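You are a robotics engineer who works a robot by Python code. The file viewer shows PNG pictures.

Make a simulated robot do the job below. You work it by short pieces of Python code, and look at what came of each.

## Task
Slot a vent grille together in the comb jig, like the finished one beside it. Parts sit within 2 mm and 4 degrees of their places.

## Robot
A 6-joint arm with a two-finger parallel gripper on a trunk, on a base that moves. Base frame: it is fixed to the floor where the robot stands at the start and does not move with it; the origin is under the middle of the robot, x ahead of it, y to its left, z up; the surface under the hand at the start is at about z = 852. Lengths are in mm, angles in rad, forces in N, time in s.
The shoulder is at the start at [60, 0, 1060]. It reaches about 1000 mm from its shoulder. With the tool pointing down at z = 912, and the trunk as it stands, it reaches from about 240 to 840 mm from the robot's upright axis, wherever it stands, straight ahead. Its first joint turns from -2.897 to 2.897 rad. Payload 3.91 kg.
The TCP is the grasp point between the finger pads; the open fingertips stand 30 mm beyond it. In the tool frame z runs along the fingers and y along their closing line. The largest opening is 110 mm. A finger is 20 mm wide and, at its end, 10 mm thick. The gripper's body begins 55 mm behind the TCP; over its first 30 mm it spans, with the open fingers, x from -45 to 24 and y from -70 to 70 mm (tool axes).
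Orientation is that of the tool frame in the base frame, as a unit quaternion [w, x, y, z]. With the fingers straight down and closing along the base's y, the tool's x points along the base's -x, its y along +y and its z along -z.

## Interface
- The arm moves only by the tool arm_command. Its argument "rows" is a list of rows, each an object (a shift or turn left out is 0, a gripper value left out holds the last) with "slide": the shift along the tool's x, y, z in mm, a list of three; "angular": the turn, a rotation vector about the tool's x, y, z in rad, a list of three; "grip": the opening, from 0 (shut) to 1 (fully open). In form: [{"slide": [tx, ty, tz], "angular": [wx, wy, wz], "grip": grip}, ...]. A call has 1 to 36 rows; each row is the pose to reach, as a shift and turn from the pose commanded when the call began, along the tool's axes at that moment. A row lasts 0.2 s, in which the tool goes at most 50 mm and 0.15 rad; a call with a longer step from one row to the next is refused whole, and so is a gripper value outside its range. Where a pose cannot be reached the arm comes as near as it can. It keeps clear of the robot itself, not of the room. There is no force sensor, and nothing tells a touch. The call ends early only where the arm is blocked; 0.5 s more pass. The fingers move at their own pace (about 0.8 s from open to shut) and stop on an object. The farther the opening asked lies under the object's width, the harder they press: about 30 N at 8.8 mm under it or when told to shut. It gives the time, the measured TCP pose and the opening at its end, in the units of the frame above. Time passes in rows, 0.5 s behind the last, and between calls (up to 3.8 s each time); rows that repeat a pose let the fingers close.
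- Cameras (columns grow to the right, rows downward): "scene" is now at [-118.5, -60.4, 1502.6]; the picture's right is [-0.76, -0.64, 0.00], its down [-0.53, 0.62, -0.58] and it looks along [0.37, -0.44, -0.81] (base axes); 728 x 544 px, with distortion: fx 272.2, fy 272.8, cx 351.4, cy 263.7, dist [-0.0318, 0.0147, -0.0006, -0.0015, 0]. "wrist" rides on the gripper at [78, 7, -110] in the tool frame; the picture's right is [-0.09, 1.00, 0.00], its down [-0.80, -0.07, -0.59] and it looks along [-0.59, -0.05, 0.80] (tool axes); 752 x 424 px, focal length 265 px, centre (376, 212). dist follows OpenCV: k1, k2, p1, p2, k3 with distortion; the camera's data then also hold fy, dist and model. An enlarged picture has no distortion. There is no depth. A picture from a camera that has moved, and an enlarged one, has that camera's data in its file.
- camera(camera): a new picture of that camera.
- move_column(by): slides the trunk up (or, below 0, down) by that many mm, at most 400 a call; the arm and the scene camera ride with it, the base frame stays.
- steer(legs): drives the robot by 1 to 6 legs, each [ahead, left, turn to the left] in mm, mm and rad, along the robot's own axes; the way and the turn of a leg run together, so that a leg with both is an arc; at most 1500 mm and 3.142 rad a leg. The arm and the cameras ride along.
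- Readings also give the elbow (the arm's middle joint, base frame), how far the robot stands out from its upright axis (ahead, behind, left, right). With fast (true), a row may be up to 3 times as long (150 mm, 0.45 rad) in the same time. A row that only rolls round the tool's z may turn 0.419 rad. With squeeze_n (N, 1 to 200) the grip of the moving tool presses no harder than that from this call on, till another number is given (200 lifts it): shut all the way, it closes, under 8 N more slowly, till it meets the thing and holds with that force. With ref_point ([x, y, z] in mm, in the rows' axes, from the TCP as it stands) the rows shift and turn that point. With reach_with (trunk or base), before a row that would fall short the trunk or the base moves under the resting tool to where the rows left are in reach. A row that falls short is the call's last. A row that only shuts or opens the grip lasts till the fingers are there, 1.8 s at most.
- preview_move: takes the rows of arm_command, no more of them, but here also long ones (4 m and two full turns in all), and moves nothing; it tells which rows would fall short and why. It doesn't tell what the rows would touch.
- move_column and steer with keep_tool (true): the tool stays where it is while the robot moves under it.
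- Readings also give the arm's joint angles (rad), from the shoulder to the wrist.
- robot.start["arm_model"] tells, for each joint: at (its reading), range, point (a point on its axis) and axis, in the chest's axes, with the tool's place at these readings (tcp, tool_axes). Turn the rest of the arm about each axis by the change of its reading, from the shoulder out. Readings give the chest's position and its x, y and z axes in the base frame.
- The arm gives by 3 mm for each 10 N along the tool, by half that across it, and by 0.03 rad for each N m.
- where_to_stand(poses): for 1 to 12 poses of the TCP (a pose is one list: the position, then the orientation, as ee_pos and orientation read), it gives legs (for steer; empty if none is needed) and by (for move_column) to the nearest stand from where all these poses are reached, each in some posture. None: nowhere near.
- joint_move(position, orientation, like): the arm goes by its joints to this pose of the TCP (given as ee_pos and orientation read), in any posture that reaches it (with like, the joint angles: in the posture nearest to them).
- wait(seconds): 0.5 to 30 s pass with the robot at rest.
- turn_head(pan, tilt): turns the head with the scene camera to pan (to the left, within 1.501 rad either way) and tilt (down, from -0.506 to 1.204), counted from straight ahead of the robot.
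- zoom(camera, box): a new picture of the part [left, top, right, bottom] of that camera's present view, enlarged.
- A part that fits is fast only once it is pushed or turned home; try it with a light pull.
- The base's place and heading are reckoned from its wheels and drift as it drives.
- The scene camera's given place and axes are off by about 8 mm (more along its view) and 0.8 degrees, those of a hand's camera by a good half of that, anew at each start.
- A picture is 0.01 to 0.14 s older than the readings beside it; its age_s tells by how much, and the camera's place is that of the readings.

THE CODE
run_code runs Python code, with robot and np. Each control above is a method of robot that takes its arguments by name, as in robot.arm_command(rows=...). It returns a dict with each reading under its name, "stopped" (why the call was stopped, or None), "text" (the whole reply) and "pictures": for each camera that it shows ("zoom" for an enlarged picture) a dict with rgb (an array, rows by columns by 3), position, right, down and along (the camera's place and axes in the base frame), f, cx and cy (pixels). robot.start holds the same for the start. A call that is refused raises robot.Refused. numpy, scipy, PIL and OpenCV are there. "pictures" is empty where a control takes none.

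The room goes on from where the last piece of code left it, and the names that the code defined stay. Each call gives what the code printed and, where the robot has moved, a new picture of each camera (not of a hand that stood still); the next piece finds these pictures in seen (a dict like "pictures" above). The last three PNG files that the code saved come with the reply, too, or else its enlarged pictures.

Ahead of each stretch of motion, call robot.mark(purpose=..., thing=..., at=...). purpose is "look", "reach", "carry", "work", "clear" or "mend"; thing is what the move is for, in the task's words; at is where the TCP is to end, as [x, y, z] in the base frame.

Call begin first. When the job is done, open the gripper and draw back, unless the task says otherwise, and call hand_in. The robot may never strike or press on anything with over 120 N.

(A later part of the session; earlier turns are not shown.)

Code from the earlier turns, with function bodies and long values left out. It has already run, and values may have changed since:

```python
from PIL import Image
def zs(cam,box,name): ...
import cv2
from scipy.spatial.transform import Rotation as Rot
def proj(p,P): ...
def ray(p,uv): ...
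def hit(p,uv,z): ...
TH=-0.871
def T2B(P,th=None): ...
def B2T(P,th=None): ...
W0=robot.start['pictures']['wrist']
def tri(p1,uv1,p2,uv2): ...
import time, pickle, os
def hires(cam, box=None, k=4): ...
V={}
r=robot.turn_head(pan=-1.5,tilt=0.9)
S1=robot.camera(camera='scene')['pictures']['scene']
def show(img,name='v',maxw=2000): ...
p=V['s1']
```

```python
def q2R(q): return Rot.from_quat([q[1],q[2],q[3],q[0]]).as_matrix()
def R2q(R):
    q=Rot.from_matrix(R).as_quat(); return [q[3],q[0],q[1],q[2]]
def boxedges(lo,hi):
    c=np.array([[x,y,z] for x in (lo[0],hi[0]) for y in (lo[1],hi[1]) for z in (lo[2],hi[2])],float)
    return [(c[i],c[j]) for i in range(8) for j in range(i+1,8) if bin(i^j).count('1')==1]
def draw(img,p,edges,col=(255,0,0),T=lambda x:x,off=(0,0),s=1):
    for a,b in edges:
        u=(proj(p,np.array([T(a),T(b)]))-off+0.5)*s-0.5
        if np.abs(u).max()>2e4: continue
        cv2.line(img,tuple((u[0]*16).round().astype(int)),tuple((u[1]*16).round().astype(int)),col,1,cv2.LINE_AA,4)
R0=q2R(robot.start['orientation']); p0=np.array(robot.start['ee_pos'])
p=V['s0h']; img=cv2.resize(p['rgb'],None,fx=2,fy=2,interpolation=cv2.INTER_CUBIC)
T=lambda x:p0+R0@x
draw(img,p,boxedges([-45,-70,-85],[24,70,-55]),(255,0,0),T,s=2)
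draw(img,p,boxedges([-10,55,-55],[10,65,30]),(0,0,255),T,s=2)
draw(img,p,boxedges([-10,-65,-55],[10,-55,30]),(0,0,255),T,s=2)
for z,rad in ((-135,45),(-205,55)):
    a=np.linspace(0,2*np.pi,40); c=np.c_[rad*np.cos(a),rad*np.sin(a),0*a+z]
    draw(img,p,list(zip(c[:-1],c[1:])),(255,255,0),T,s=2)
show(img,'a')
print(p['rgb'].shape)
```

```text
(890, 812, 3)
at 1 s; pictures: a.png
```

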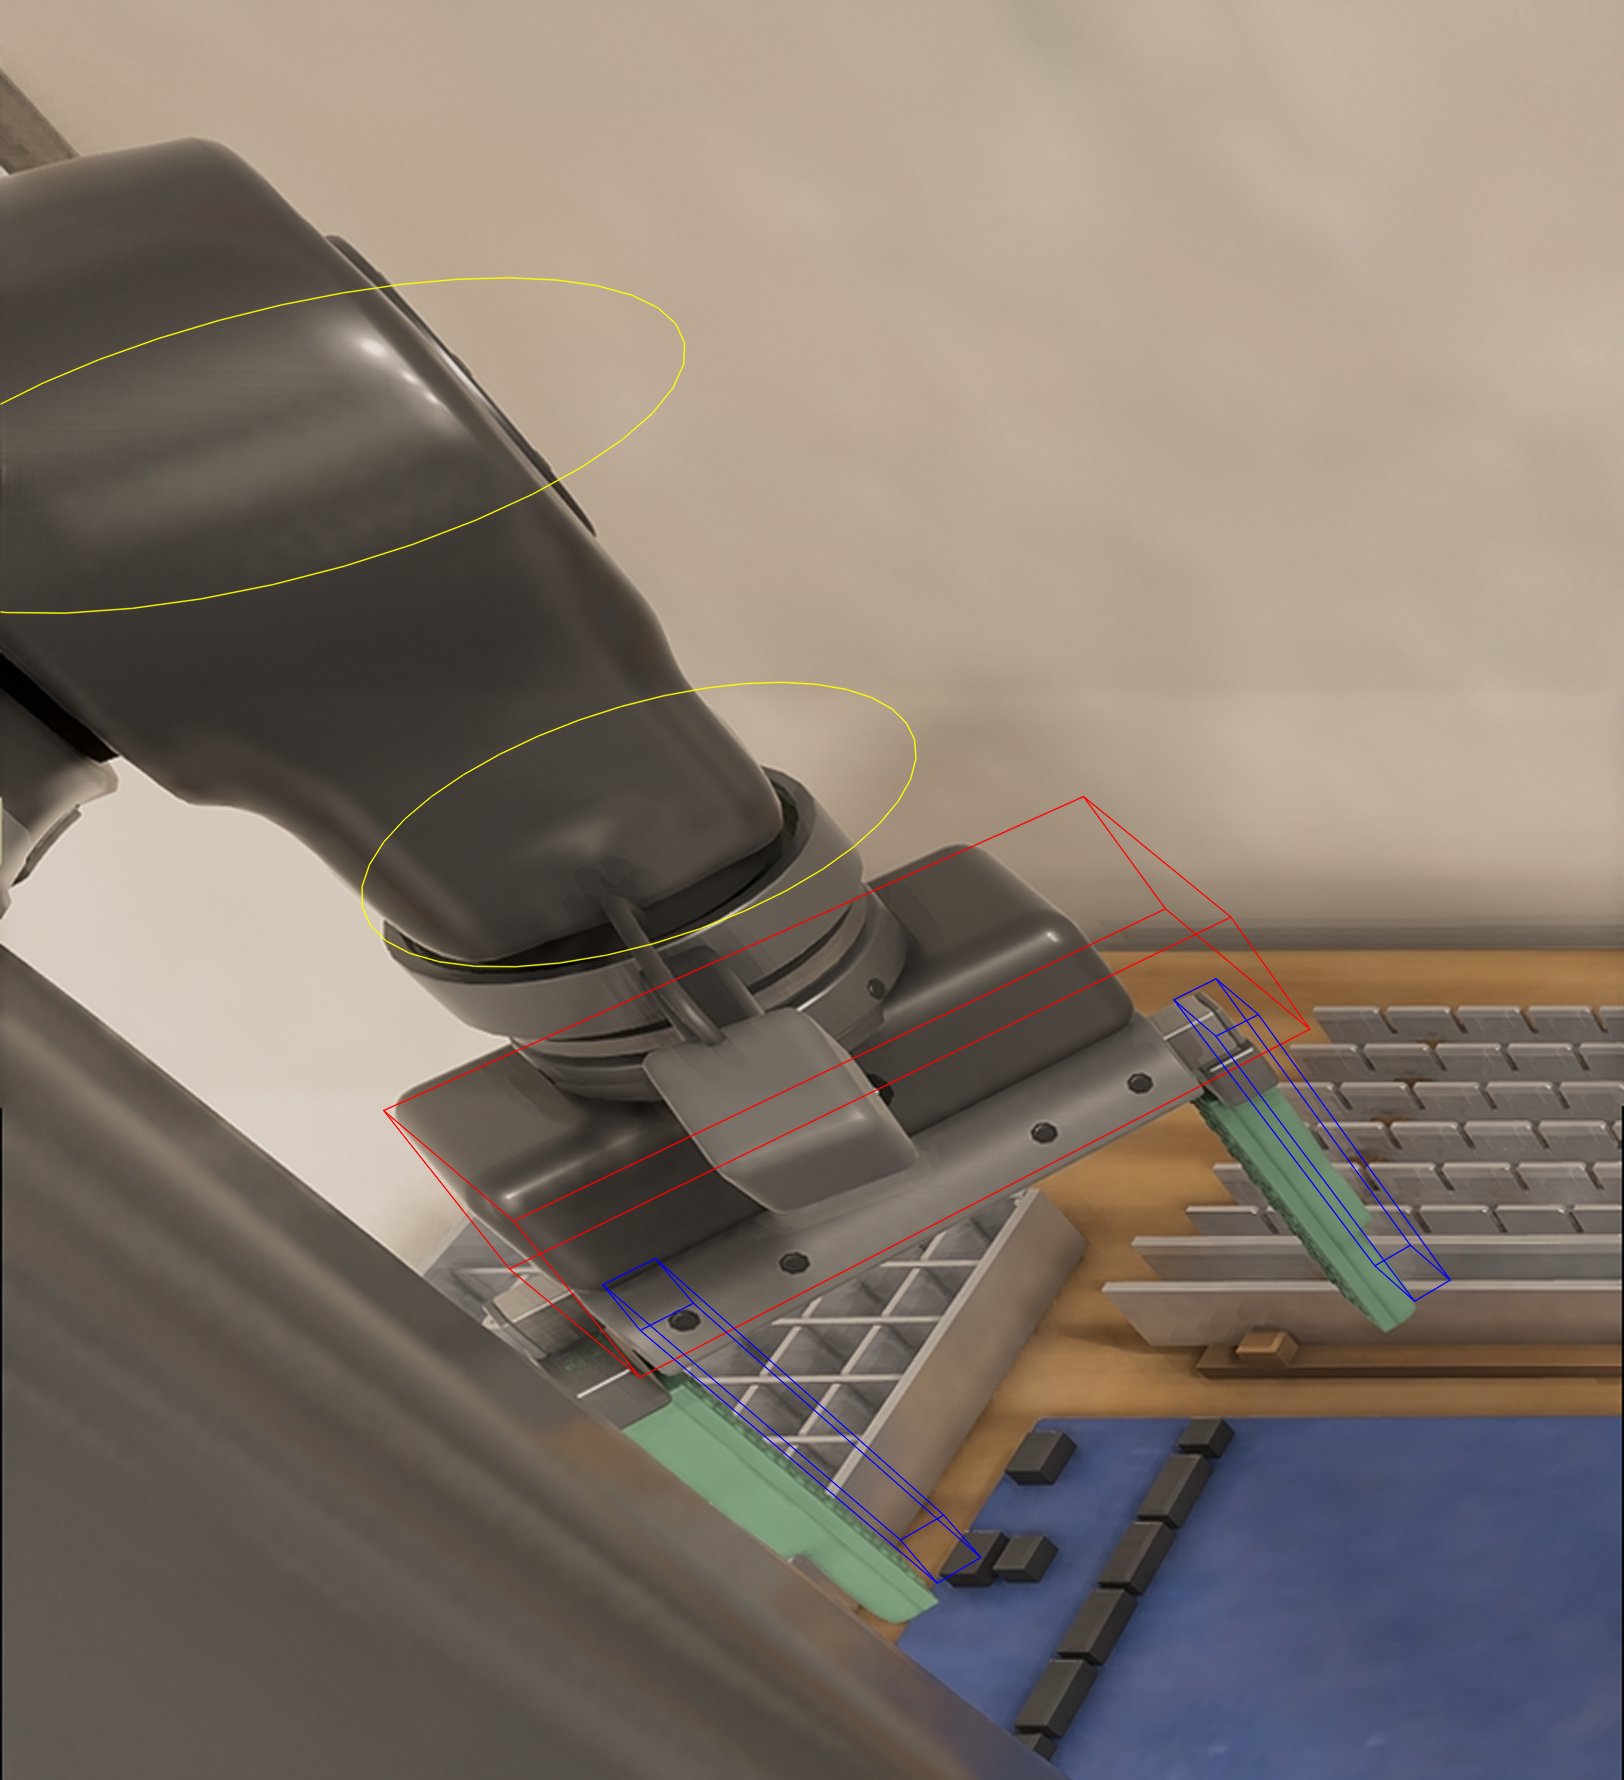

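```python
def ortho(p,x0,x1,y0,y1,z,s=4,T=T2B,grid=None):
    # picture: X up, Y to the left
    xs=x1-(np.arange(int((x1-x0)*s))+0.5)/s; ys=y1-(np.arange(int((y1-y0)*s))+0.5)/s
    X,Y=np.meshgrid(xs,ys,indexing='ij')
    uv=proj(p,T(np.stack([X,Y,0*X+z],-1))).astype(np.float32)
    img=cv2.remap(p['rgb'],uv[...,0],uv[...,1],cv2.INTER_CUBIC)
    if grid:
        for x in np.arange(np.ceil(x0/grid)*grid,x1,grid):
            r=int(round((x1-x)*s-0.5)); cv2.line(img,(0,r),(14,r),(255,0,0),1); cv2.putText(img,'%g'%x,(16,r+4),0,0.45,(255,0,0),1,cv2.LINE_AA)
        for y in np.arange(np.ceil(y0/grid)*grid,y1,grid):
            c=int(round((y1-y)*s-0.5)); cv2.line(img,(c,0),(c,14),(255,0,0),1); cv2.putText(img,'%g'%y,(c-12,28),0,0.45,(255,0,0),1,cv2.LINE_AA)
    return img
show(ortho(V['w0'],250,570,150,600,862,4,grid=20),'a')
show(ortho(V['s0'],250,570,150,600,862,4,grid=20),'b')
```

```text
at 1 s; pictures: a.png, b.png
```

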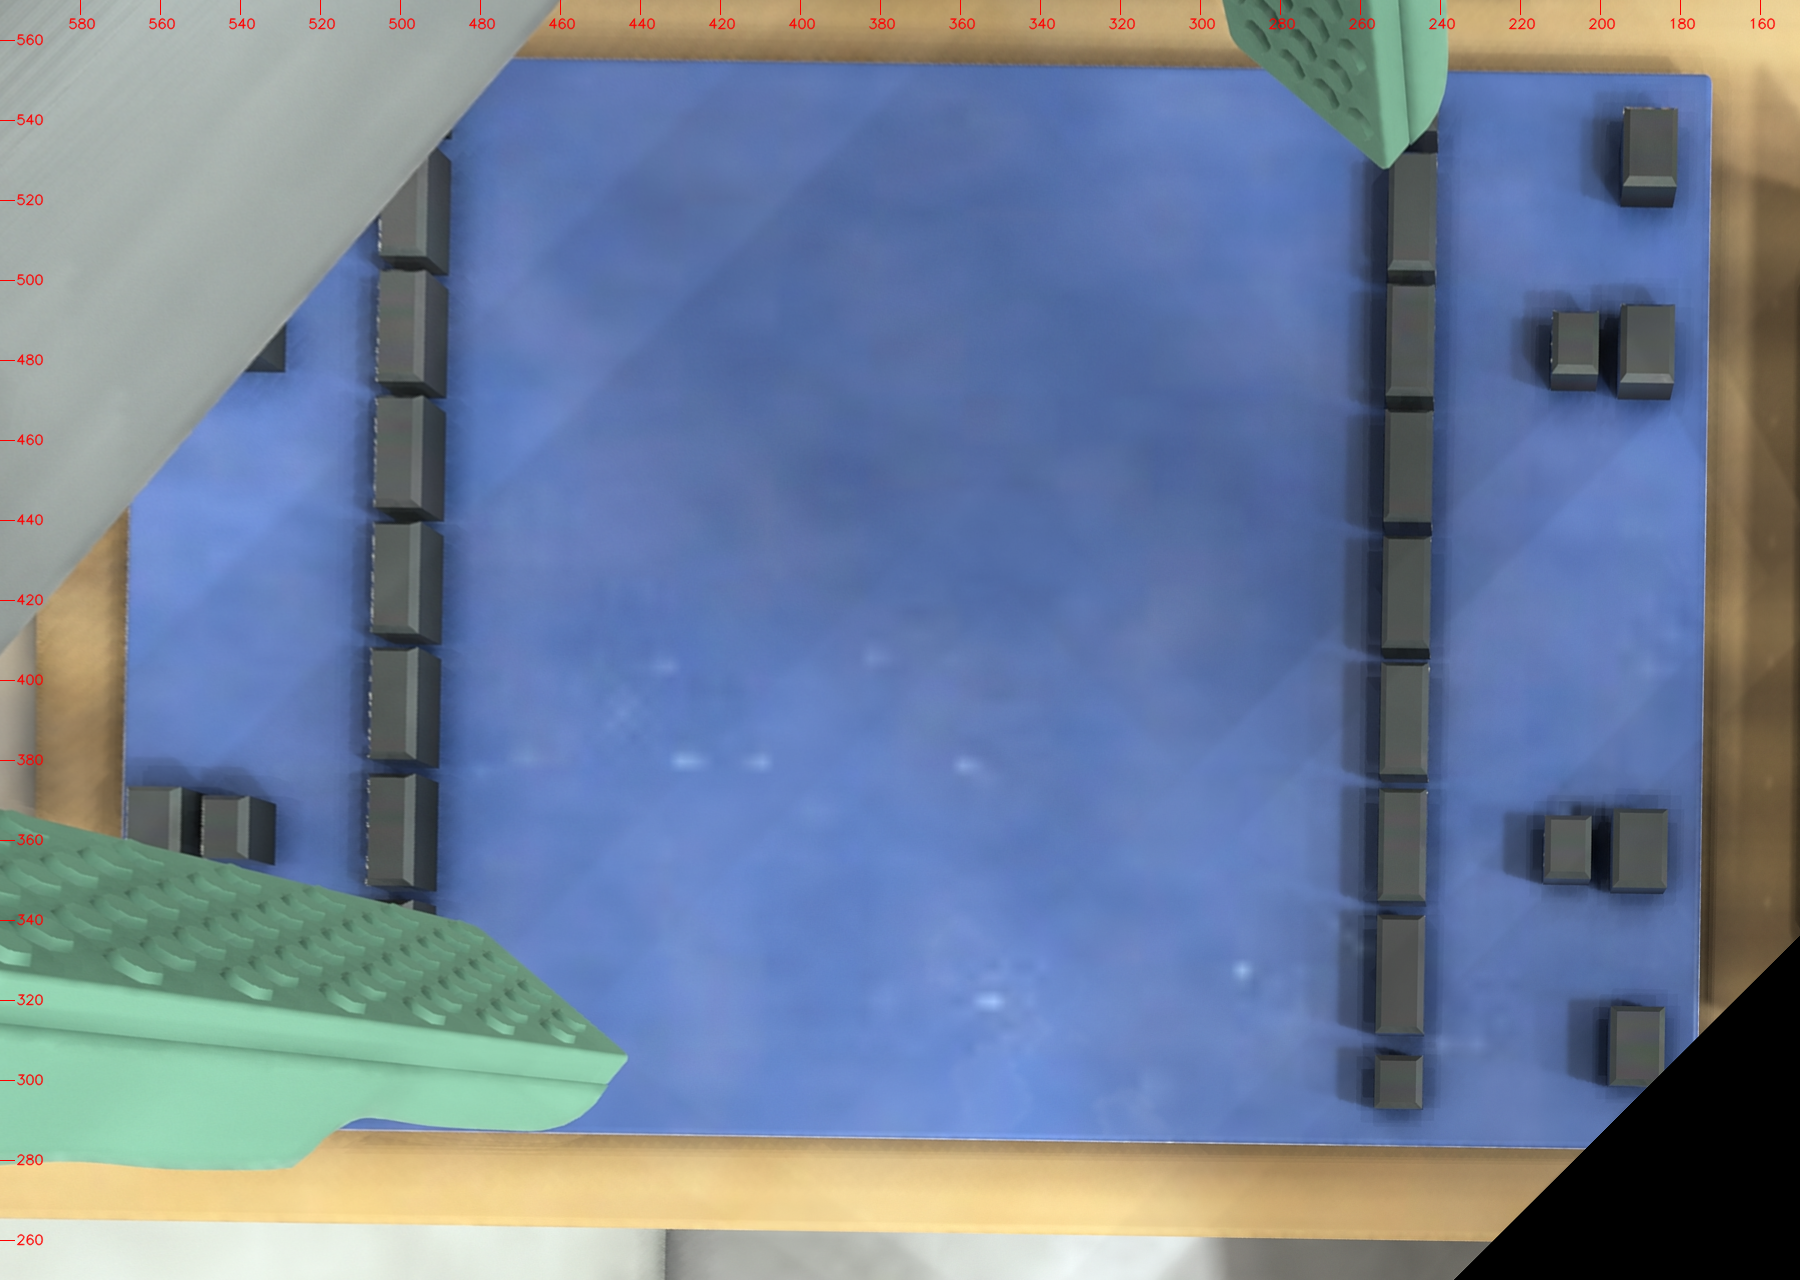

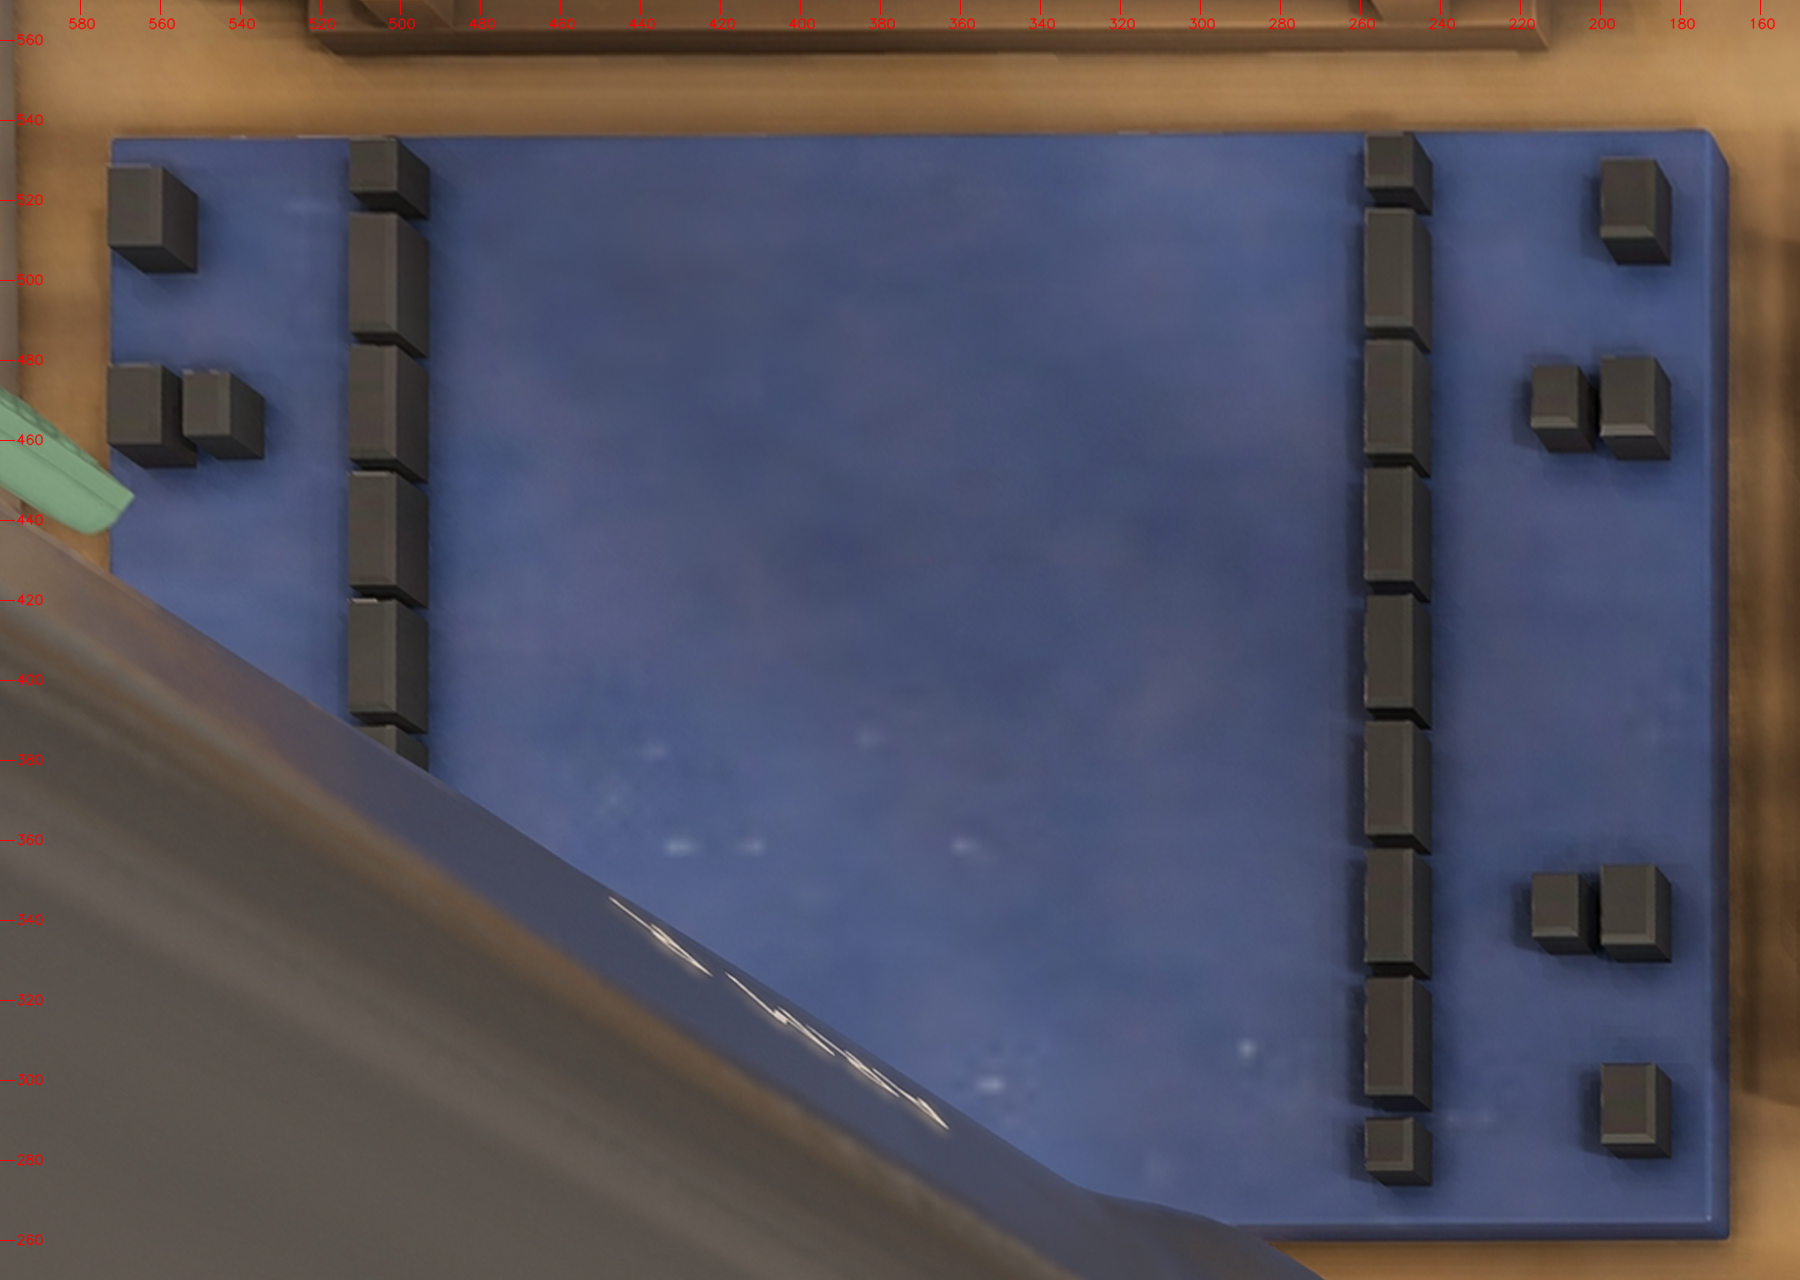

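```python
from scipy.spatial.transform import Slerp
RTB=Rot.from_euler('z',TH).as_matrix()      # table-aligned -> base
def Rdown(psi,tilt=0.0,pitch=0.0):
    c,s=np.cos(psi),np.sin(psi)
    R=np.array([[-c,-s,0],[-s,c,0],[0,0,-1.]])
    return R@Rot.from_euler('x',tilt).as_matrix()@Rot.from_euler('y',pitch).as_matrix()
CMD={'p':B2T(p0),'R':RTB.T@R0,'g':110.0}     # commanded pose, table-aligned frame
LAST={'r':r}
def meas(r=None):
    r=r or LAST['r']
    return B2T(np.array(r['ee_pos'],float)), RTB.T@q2R(r['orientation'])
def plan(wps,acc=0.34):
    """wps: dicts p,R,g,v (mm/row),b (blend radius); returns list of (p,R,g)"""
    P=[CMD['p']];Rs=[CMD['R']];G=[CMD['g']];Vv=[];Bl=[0]
    for w in wps:
        P.append(np.array(w.get('p',P[-1]),float));Rs.append(w.get('R',Rs[-1]));G.append(w.get('g',G[-1]));Vv.append(w.get('v',45));Bl.append(w.get('b',0))
    P=np.array(P); n=len(P)-1
    rv=[Rot.from_matrix(Rs[i].T@Rs[i+1]).as_rotvec() for i in range(n)]
    L=np.array([max(np.linalg.norm(P[i+1]-P[i]),np.linalg.norm(rv[i])*100,1e-3) for i in range(n)])
    S=np.r_[0,np.cumsum(L)]
    s=np.linspace(0,S[-1],3000)
    # progress of each leg, with overlapping (blended) ramps
    def ramp(x,b):
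        if b<=0: return np.maximum(x,0)
        return np.where(x<-b,0,np.where(x>b,x,(x+b)**2/(4*b)))
    B=[0]+[min(Bl[i],L[i-1]*0.95,L[i]*0.95) for i in range(1,n)]+[0]
    U=np.array([(ramp(s-S[i],B[i])-ramp(s-S[i+1],B[i+1]))/L[i] for i in range(n)])
    pos=P[0]+U.T@np.diff(P,axis=0); g=G[0]+U.T@np.diff(G)
    rot=Rot.from_matrix(np.tile(Rs[0],(len(s),1,1)))
    for i in range(n): rot=rot*Rot.from_rotvec(U[i][:,None]*rv[i])
    dp=np.linalg.norm(np.diff(pos,axis=0),axis=1); da=(rot[:-1].inv()*rot[1:]).magnitude()
    seg=np.clip(np.searchsorted(S,s[1:])-1,0,n-1)
    d=np.maximum(np.maximum(dp,da*45/0.138),1e-9)
    vmax=np.r_[0,np.array(Vv,float)[seg]]; vmax[-1]=0; a=45*acc
    v=vmax.copy()
    for i in range(1,len(v)): v[i]=min(v[i],np.sqrt(v[i-1]**2+2*a*d[i-1]))
    for i in range(len(v)-2,-1,-1): v[i]=min(v[i],np.sqrt(v[i+1]**2+2*a*d[i]))
    t=np.r_[0,np.cumsum(2*d/np.maximum(v[1:]+v[:-1],1e-9))]
    N=max(1,int(np.ceil(t[-1]-1e-6))); idx=np.interp(np.arange(1,N+1)/N*t[-1],t,np.arange(len(s)))
    out=[]
    for x in idx:
        i=min(int(x),len(s)-2); f=x-i
        out.append((pos[i]*(1-f)+pos[i+1]*f,(rot[i]*Rot.from_rotvec(f*(rot[i].inv()*rot[i+1]).as_rotvec())).as_matrix(),g[i]*(1-f)+g[i+1]*f))
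    return out
def torows(tr):
    return [dict(slide=[float(x) for x in CMD['R'].T@(p-CMD['p'])],angular=[float(x) for x in Rot.from_matrix(CMD['R'].T@R).as_rotvec()],grip=float(np.clip(g/110,0,1))) for p,R,g in tr]
def report(r):
    p,R=meas(r)
    e=Rot.from_matrix(R@CMD['R'].T).as_rotvec()
    print('t',r['t'],'stopped',r['stopped'],'tcp',p,'err',p-CMD['p'],'rot err mrad',e*1e3,'grip',r['grip_width'],'J',r['joint angles'])
def run(tr,**kw):
    while tr:
        part,tr=tr[:36],tr[36:]
        r=robot.arm_command(rows=torows(part),**kw)
        CMD['p'],CMD['R'],CMD['g']=part[-1]
        LAST['r']=r; report(r)
        extra=[l for l in r['text'].split('\n') if not any(l.startswith(k) for k in ('t:','ee_pos','orientation','grip_width','joint angles','elbow','trunk travel','robot x','stands out','chest','head pan'))]
        if extra: print(extra)
        if r['stopped']: break
    return r
def mark(purpose,thing,pT): robot.mark(purpose=purpose,thing=thing,at=[float(x) for x in T2B(np.array(pT,float))])
def preview(tr):
    idx=np.unique(np.linspace(0,len(tr)-1,min(len(tr),36)).round().astype(int))
    print(len(tr),'rows;',robot.preview_move(rows=torows([tr[i] for i in idx]))['text'])
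d=np.radians
print('e1 near end from wrist', B2T(hit(W0,(66,169),876)), B2T(hit(W0,(0,152),876)))
tr=plan([dict(p=[790,-62,990],R=Rdown(d(-66.6)),g=30),dict(p=[790,-62,890])])
preview(tr)
tr=plan([dict(p=[500,160,1075],R=Rdown(d(8)),g=70)])
preview(tr)
print(r['orientation'],r['ee_pos'])
```

```text
e1 near end from wrist [740.29  27.02 876.  ] [774.86 -46.5  876.  ]
20 rows; every row is in reach
9 rows; every row is in reach
[0.0, 0.0, 1.0, 0.0] [431.8, -74.1, 1124.5]
at 1 s; pictures: scene, wrist
```

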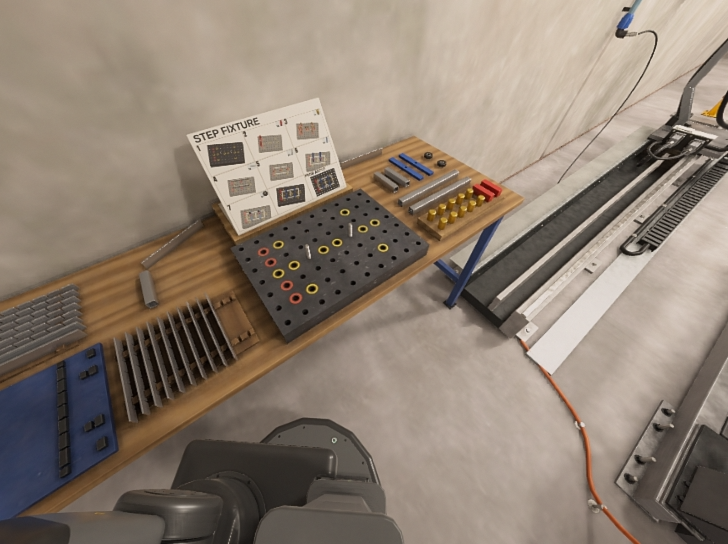

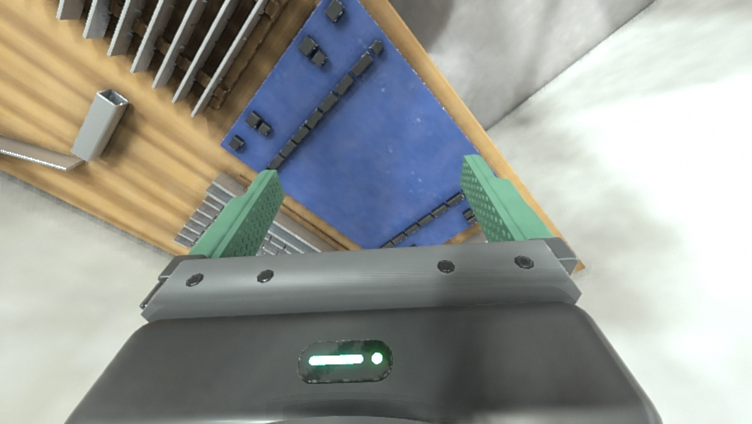

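```python
mark('reach','end strip of the grille',[500,160,1075])
r=run(tr)
print(r['text'])
def snap(name,box=[0,0,752,270],k=4):
    p=hires('wrist',box,k); p['tcp']=meas(); p['cmd']=(CMD['p'].copy(),CMD['R'].copy()); p['grip']=LAST['r']['grip_width']; p['r']={k:v for k,v in LAST['r'].items() if k!='pictures'}
    V[name]=p; pickle.dump(p,open(name+'.pkl','wb')); return p
V['w0']['tcp']=(B2T(p0),RTB.T@R0); V['w0']['grip']=110.2
p=snap('w1'); show(p['rgb'],'a',2400)
```

```text
t 5.2 stopped None tcp [ 499.41  160.6  1075.2 ] err [-0.59  0.6   0.2 ] rot err mrad [-1.15  6.22  1.19] grip 69.7 J [0.487, 0.483, 0.0, 1.477, -0.002, 1.185, 0.243]
["joints allow a turn about the tool's z of: [2.618, -3.142]"]
t: 5.2
ee_pos: [444.5, -278.6, 1075.2]
orientation: [-0.003, 0.357, 0.934, 0.001]
grip_width: 69.7
joint angles: [0.487, 0.483, 0.0, 1.477, -0.002, 1.185, 0.243]
elbow: [197.1, -73.8, 1465.2]
joints allow a turn about the tool's z of: [2.618, -3.142]
trunk travel left (down, up): [-475.0, 65.0]
robot x, y, heading: [-0.9, 1.3, 0.002]
stands out: [529.0, 280.0, 280.0, 336.0]
chest position: [2.0, -0.8, 1061.0]
chest axes: [[1.0, 0.0, -0.0008], [0.0, 1.0, 0.0008], [0.0008, -0.0008, 1.0]]
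head pan, tilt: [-1.499, 0.901]
at 5 s; pictures: scene, wrist
```

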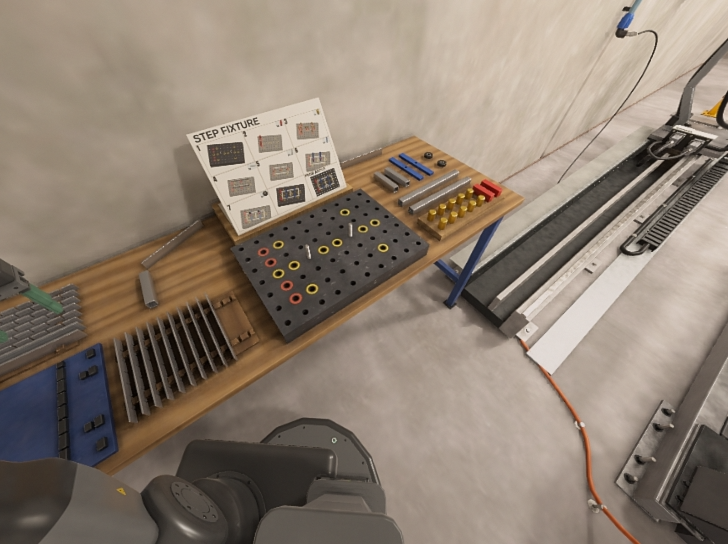

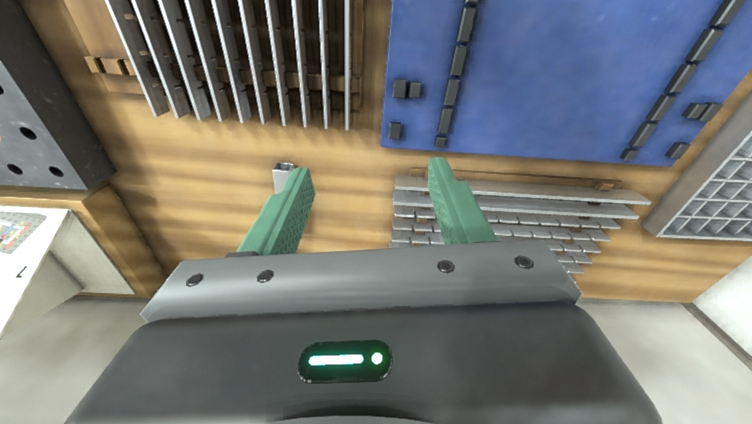

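View /workdir/runs/start0/a.png

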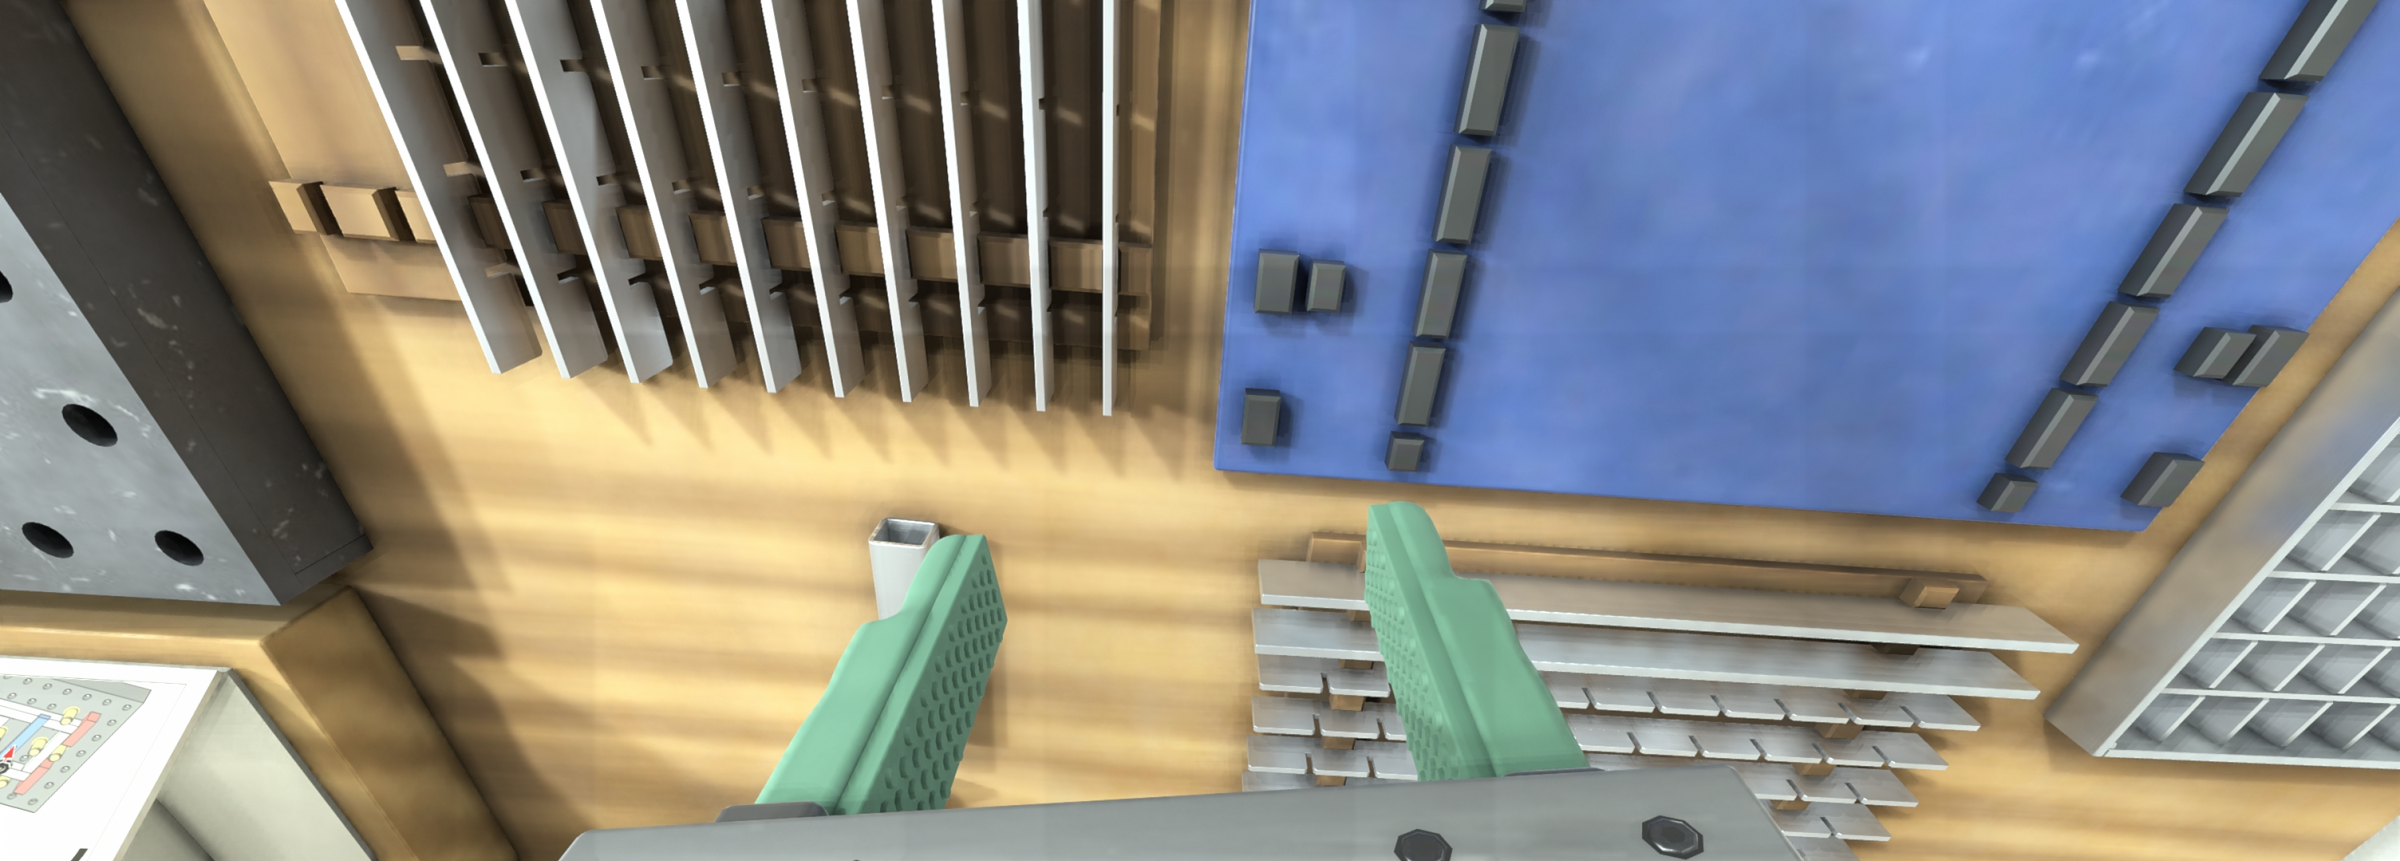

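```python
V['w1g']=hires('wrist',[600,80,752,340],5)
show(V['w1g']['rgb'],'b')
V['w1h']=hires('wrist',[370,0,752,200],6); V['w1h']['tcp']=V['w1']['tcp']
show(V['w1h']['rgb'],'c',1990)
pw=robot.camera(camera='wrist')['pictures']['wrist']
print({k:v for k,v in pw.items() if k!='rgb'})
print({k:v for k,v in r['pictures']['wrist'].items() if k!='rgb'})
print(repr(pw['position'].tolist()),pw['right'].tolist(),r['ee_pos'],r['orientation'])
for uv in [(600,299),(690,302),(90,296),(140,299)]: print(B2T(hit(pw,uv,842)))
```

```text
{'position': array([ 391.4, -221.2, 1185.9]), 'right': array([ 0.73,  0.68, -0.  ]), 'down': array([ 0.55, -0.59,  0.59]), 'along': array([ 0.4 , -0.43, -0.81]), 'f': 264.6, 'cx': 376.0, 'cy': 212.0, 'age_s': 0.02}
Traceback (most recent call last):
  File "code13", line 8, in <module>
    print({k:v for k,v in r['pictures']['wrist'].items() if k!='rgb'})
                          ~~~~~~~~~~~~~^^^^^^^^^
KeyError: 'wrist'
at 5 s; pictures: b.png, c.png
```

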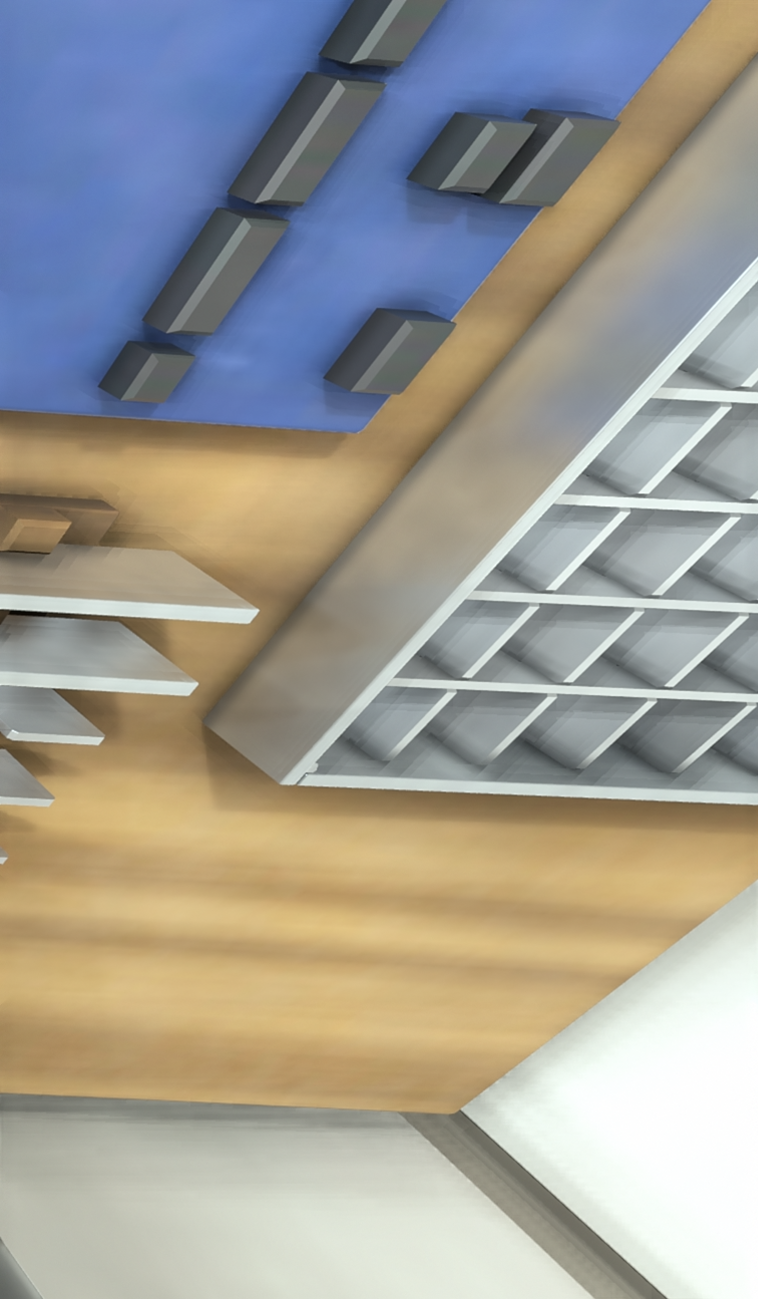

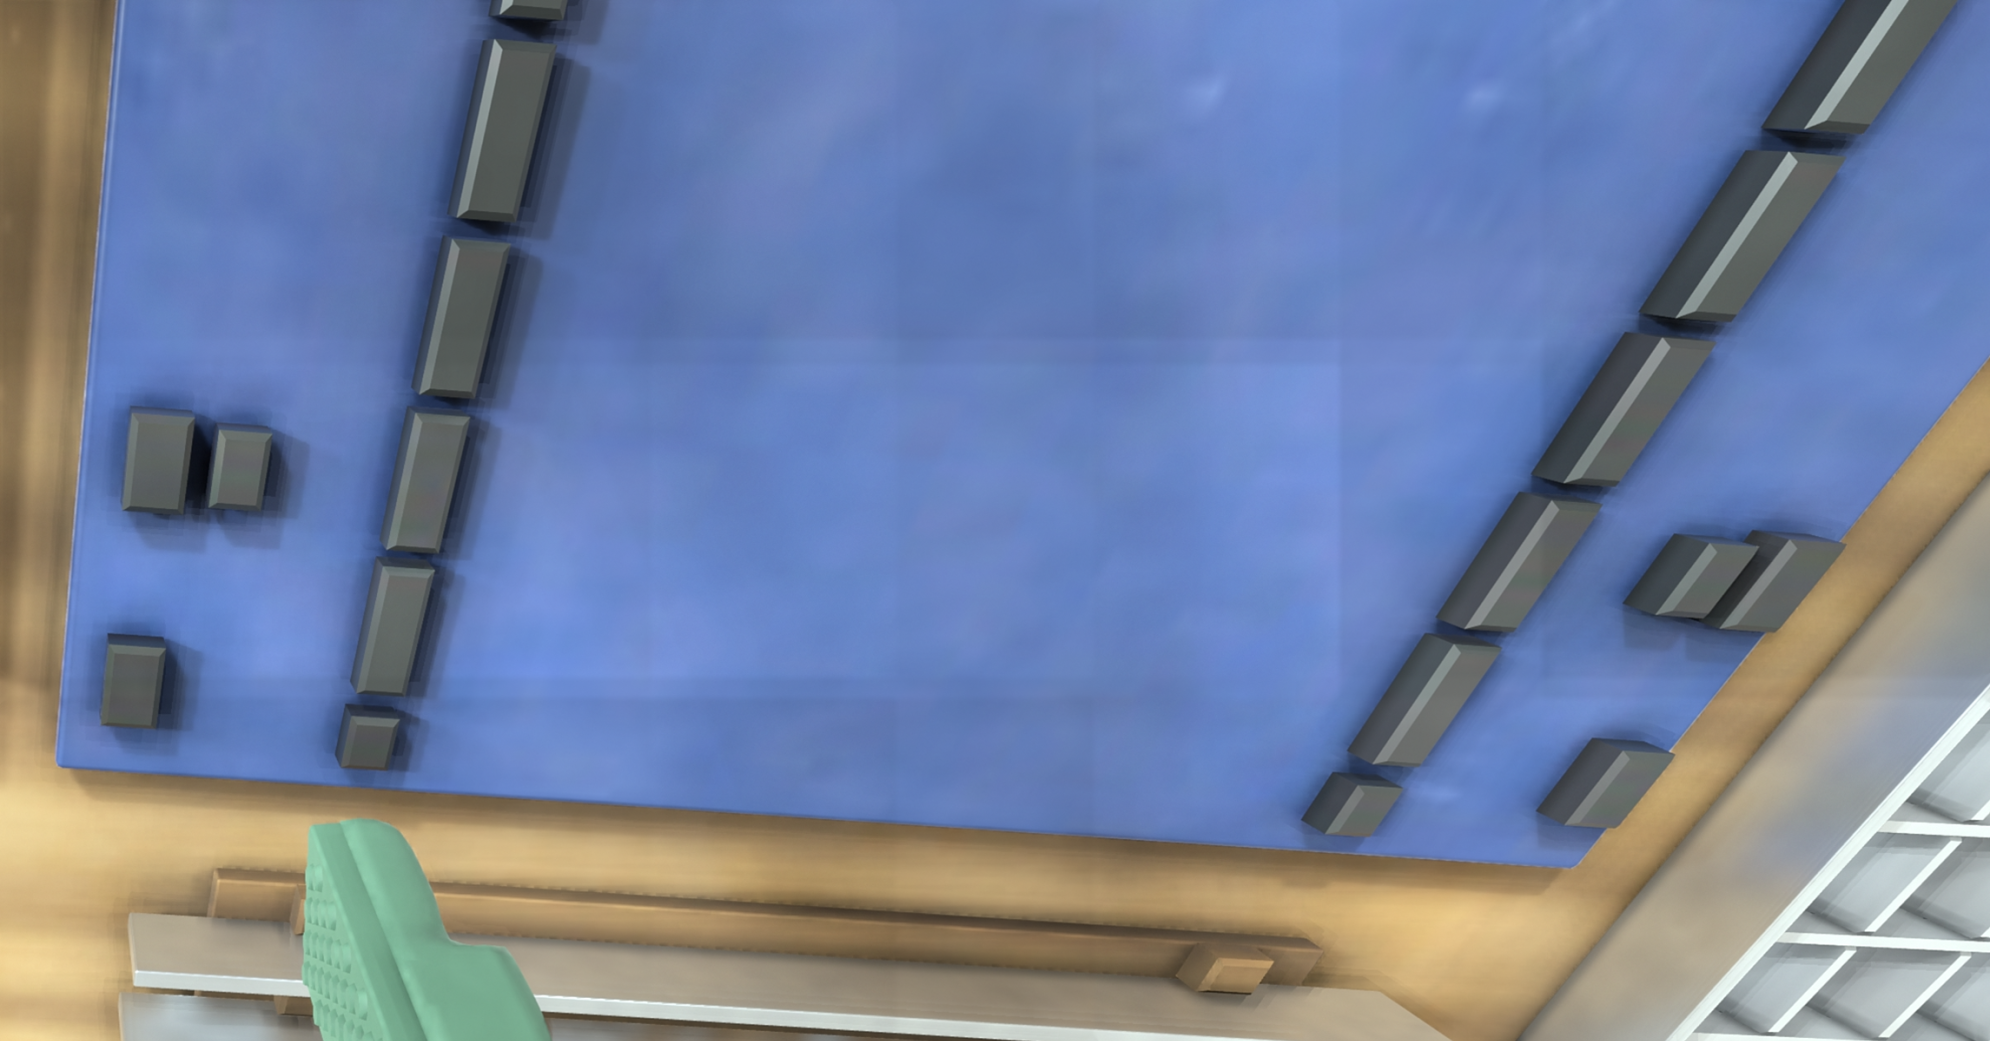

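```python
a=zs('wrist',[635,205,695,245],'a')
b=zs('wrist',[600,180,670,225],'b')
c=zs('wrist',[380,165,450,215],'c')
for uv in [(600,299),(690,302),(90,296),(140,299)]: print(B2T(hit(pw,uv,842)))
print(repr(pw['position'].tolist()),pw['right'].tolist(),r['ee_pos'],r['orientation'])
```

```text
a 10.60 times; it has an f, cx and cy of its own {'position': array([ 391.4, -221.2, 1185.9]), 'right': array([ 0.73,  0.68, -0.  ]), 'down': array([ 0.55, -0.59,  0.59]), 'along': array([ 0.4 , -0.43, -0.81]), 'f': 2804.7, 'cx': -2687.4, 'cy': 74.2, 'age_s': 0.02}
b 9.42 times; it has an f, cx and cy of its own {'position': array([ 391.4, -221.2, 1185.9]), 'right': array([ 0.73,  0.68, -0.  ]), 'down': array([ 0.55, -0.59,  0.59]), 'along': array([ 0.4 , -0.43, -0.81]), 'f': 2493.1, 'cx': -2064.4, 'cy': 301.5, 'age_s': 0.02}
c 8.48 times; it has an f, cx and cy of its own {'position': array([ 391.4, -221.2, 1185.9]), 'right': array([ 0.73,  0.68, -0.  ]), 'down': array([ 0.55, -0.59,  0.59]), 'along': array([ 0.4 , -0.43, -0.81]), 'f': 2243.8, 'cx': 45.3, 'cy': 398.6, 'age_s': 0.02}
[874.62 654.62 842.  ]
[873.55 851.22 842.  ]
[ 927.6  -422.79  842.  ]
[ 932.04 -321.61  842.  ]
[391.4, -221.2, 1185.9] [0.7292, 0.6843, -0.0035] [444.5, -278.6, 1075.2] [-0.003, 0.357, 0.934, 0.001]
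at 5 s; pictures: a.png, b.png, c.png
```

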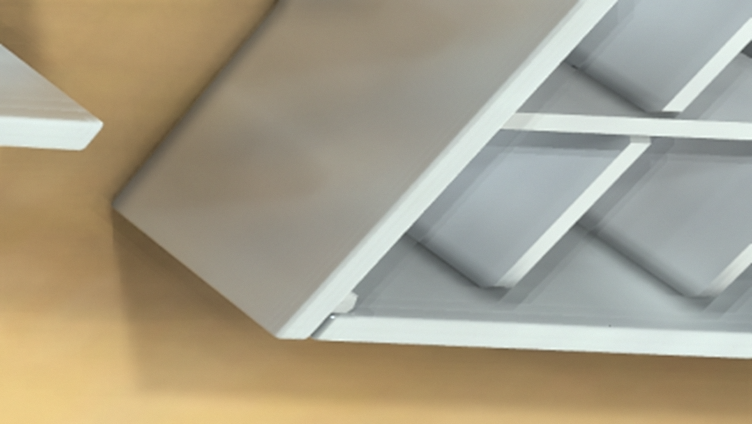

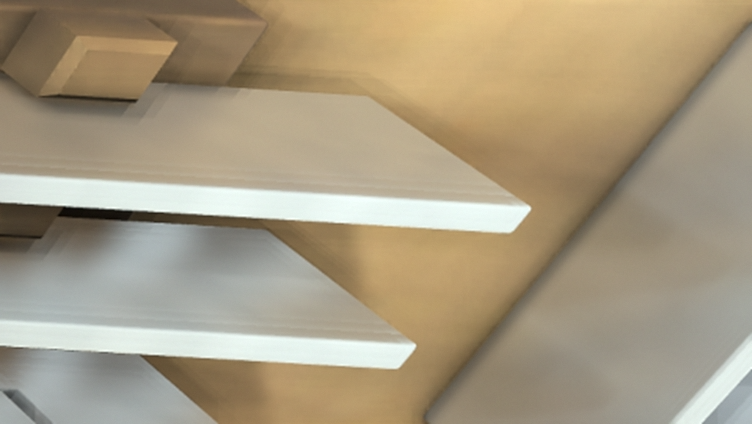

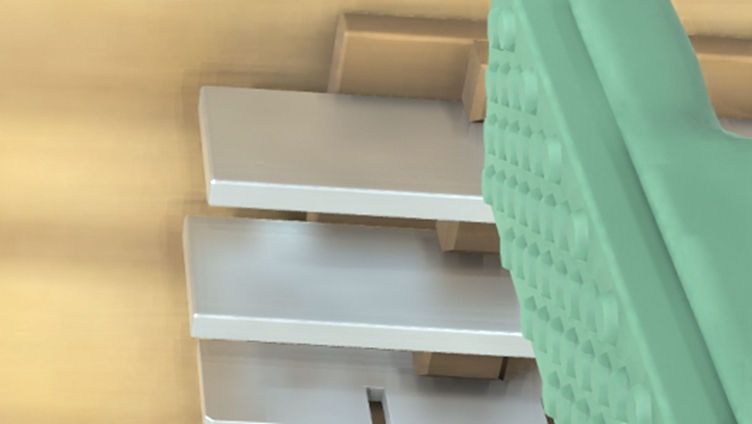

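```python
from scipy.optimize import least_squares
from scipy.ndimage import map_coordinates, gaussian_filter
# ---- convex solids
BOX_F=[(0,3,2,1),(0,1,5,4),(1,2,6,5),(2,3,7,6),(3,0,4,7),(4,5,6,7)]
CH_F=[(0,3,2,1),(0,1,5,4),(1,2,6,5),(2,3,7,6),(3,0,4,7),(4,5,9,8),(5,6,10,9),(6,7,11,10),(7,4,8,11),(8,9,10,11)]
def ring(x0,x1,y0,y1,z): return [[x0,y0,z],[x1,y0,z],[x1,y1,z],[x0,y1,z]]
def box(x0,x1,y0,y1,z0,z1):
    x0,x1=sorted((x0,x1));y0,y1=sorted((y0,y1))
    return np.array(ring(x0,x1,y0,y1,z0)+ring(x0,x1,y0,y1,z1),float)
def chbox(x0,x1,y0,y1,z0,z1,c,ch):
    x0,x1=sorted((x0,x1));y0,y1=sorted((y0,y1))
    return np.array(ring(x0,x1,y0,y1,z0)+ring(x0,x1,y0,y1,z1-ch)+ring(x0+c,x1-c,y0+c,y1-c,z1),float)
def topo(F):
    E={}
    for k,f in enumerate(F):
        for a,b in zip(f,f[1:]+f[:1]): E.setdefault((min(a,b),max(a,b)),[]).append(k)
    return E
TOPO={8:(BOX_F,topo(BOX_F)),12:(CH_F,topo(CH_F))}
def planes(v):
    F=TOPO[len(v)][0]; c=v.mean(0); N=[];D=[]
    for f in F:
        n=np.cross(v[f[2]]-v[f[0]],v[f[3]]-v[f[1]]); n/=np.linalg.norm(n)
        if n@(v[f[0]]-c)<0: n=-n
        N.append(n);D.append(n@v[f[0]])
    return np.array(N),np.array(D)
def occluded(C,P,solids,grow=0.0,tmax=1-1e-4):
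    occ=np.zeros(len(P),bool); dv=P-C
    for v in solids:
        N,D=planes(v); D=D+grow
        den=dv@N.T; num=(D-N@C)[None]
        with np.errstate(divide='ignore',invalid='ignore'): t=num/den
        t0=np.where(den<0,t,-np.inf).max(1); t1=np.where(den>0,t,np.inf).min(1)
        occ|=(t0<t1)&(t0<tmax)&(t1>0)
    return occ
JD=dict(p=31.8,ws=3.6,xo=112.6,wf=4.6,xt=129.3,yc=126.3,tw=12.,h=12.,c=1.5,ch=2.,yi0=160.3,yi1=172.2,yo0=177.,yo1=191.,li=17.,lo=20.,xb=63.6,px=134.5,py=198.,pt=10.)
def jig_solids(D):
    S=[]; p=D['p']
    sl=[(-D['xo'],D['wf'])]+[((i-2.5)*p,D['ws']) for i in range(6)]+[(D['xo'],D['wf'])]
    ed=[-D['xt']]+[x for c,w in sl for x in (c-w/2,c+w/2)]+[D['xt']]
    for sy in (-1,1):
        for i in range(9): S.append(chbox(ed[2*i],ed[2*i+1],sy*D['yc']-D['tw']/2,sy*D['yc']+D['tw']/2,0,D['h'],D['c'],D['ch']))
        for sx in (-1,1):
            S.append(chbox(sx*D['xb']-D['li']/2,sx*D['xb']+D['li']/2,sy*D['yi0'],sy*D['yi1'],0,D['h'],D['c'],D['ch']))
            S.append(chbox(sx*D['xb']-D['lo']/2,sx*D['xb']+D['lo']/2,sy*D['yo0'],sy*D['yo1'],0,D['h'],D['c'],D['ch']))
            S.append(chbox(sx*D['xo']-D['lo']/2,sx*D['xo']+D['lo']/2,sy*D['yo0'],sy*D['yo1'],0,D['h'],D['c'],D['ch']))
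    return S
def camT(p):   # nominal camera pose in the table-aligned frame
    Rc=RTB.T@np.c_[p['right'],p['down'],p['along']]
    return B2T(p['position']), Rot.from_matrix(Rc).as_matrix()
def pj(p,C,Rc,P):
    q=(P-C)@Rc
    return q[...,:2]/q[...,2:]*p['f']+np.array([p['cx'],p['cy']])
def pose6(v): return np.array(v[:3],float),Rot.from_rotvec(v[3:]).as_matrix()
def apply(C,Rc,h): return C+Rc@h[:3], Rc@Rot.from_rotvec(h[3:]).as_matrix()
def drawsol(img,p,C,Rc,solids,col=(255,0,0),off=(0,0),s=1,occl=()):
    for v in solids:
        N,D=planes(v); front=N@C-D>0
        for (a,b),fs in TOPO[len(v)][1].items():
            if front[fs].any():
                A,B=v[a],v[b]; za,zb=(A-C)@Rc[:,2],(B-C)@Rc[:,2]
                if za<5 and zb<5: continue
                if za<5: A=A+(B-A)*(5-za)/(zb-za)
                if zb<5: B=B+(A-B)*(5-zb)/(za-zb)
                u=(pj(p,C,Rc,np.array([A,B]))-off+0.5)*s-0.5
                if np.abs(u).max()<1e5: cv2.line(img,tuple((u[0]*16).round().astype(int)),tuple((u[1]*16).round().astype(int)),col,1,cv2.LINE_AA,4)
    return img
def place(solids,pose):
    t,R=pose6(pose); return [v@R.T+t for v in solids]
JP=np.array([422,373.5,852,0,0,-0.0125])
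for n in ('w0','w1h'):
    p=V[n]; C,Rc=camT(p)
    show(drawsol(p['rgb'].copy(),p,C,Rc,place(jig_solids(JD)+[box(-134.5,134.5,-198,198,-10,0)],JP)),'o_'+n,1990)
```

```text
at 5 s; pictures: o_w0.png, o_w1h.png
```

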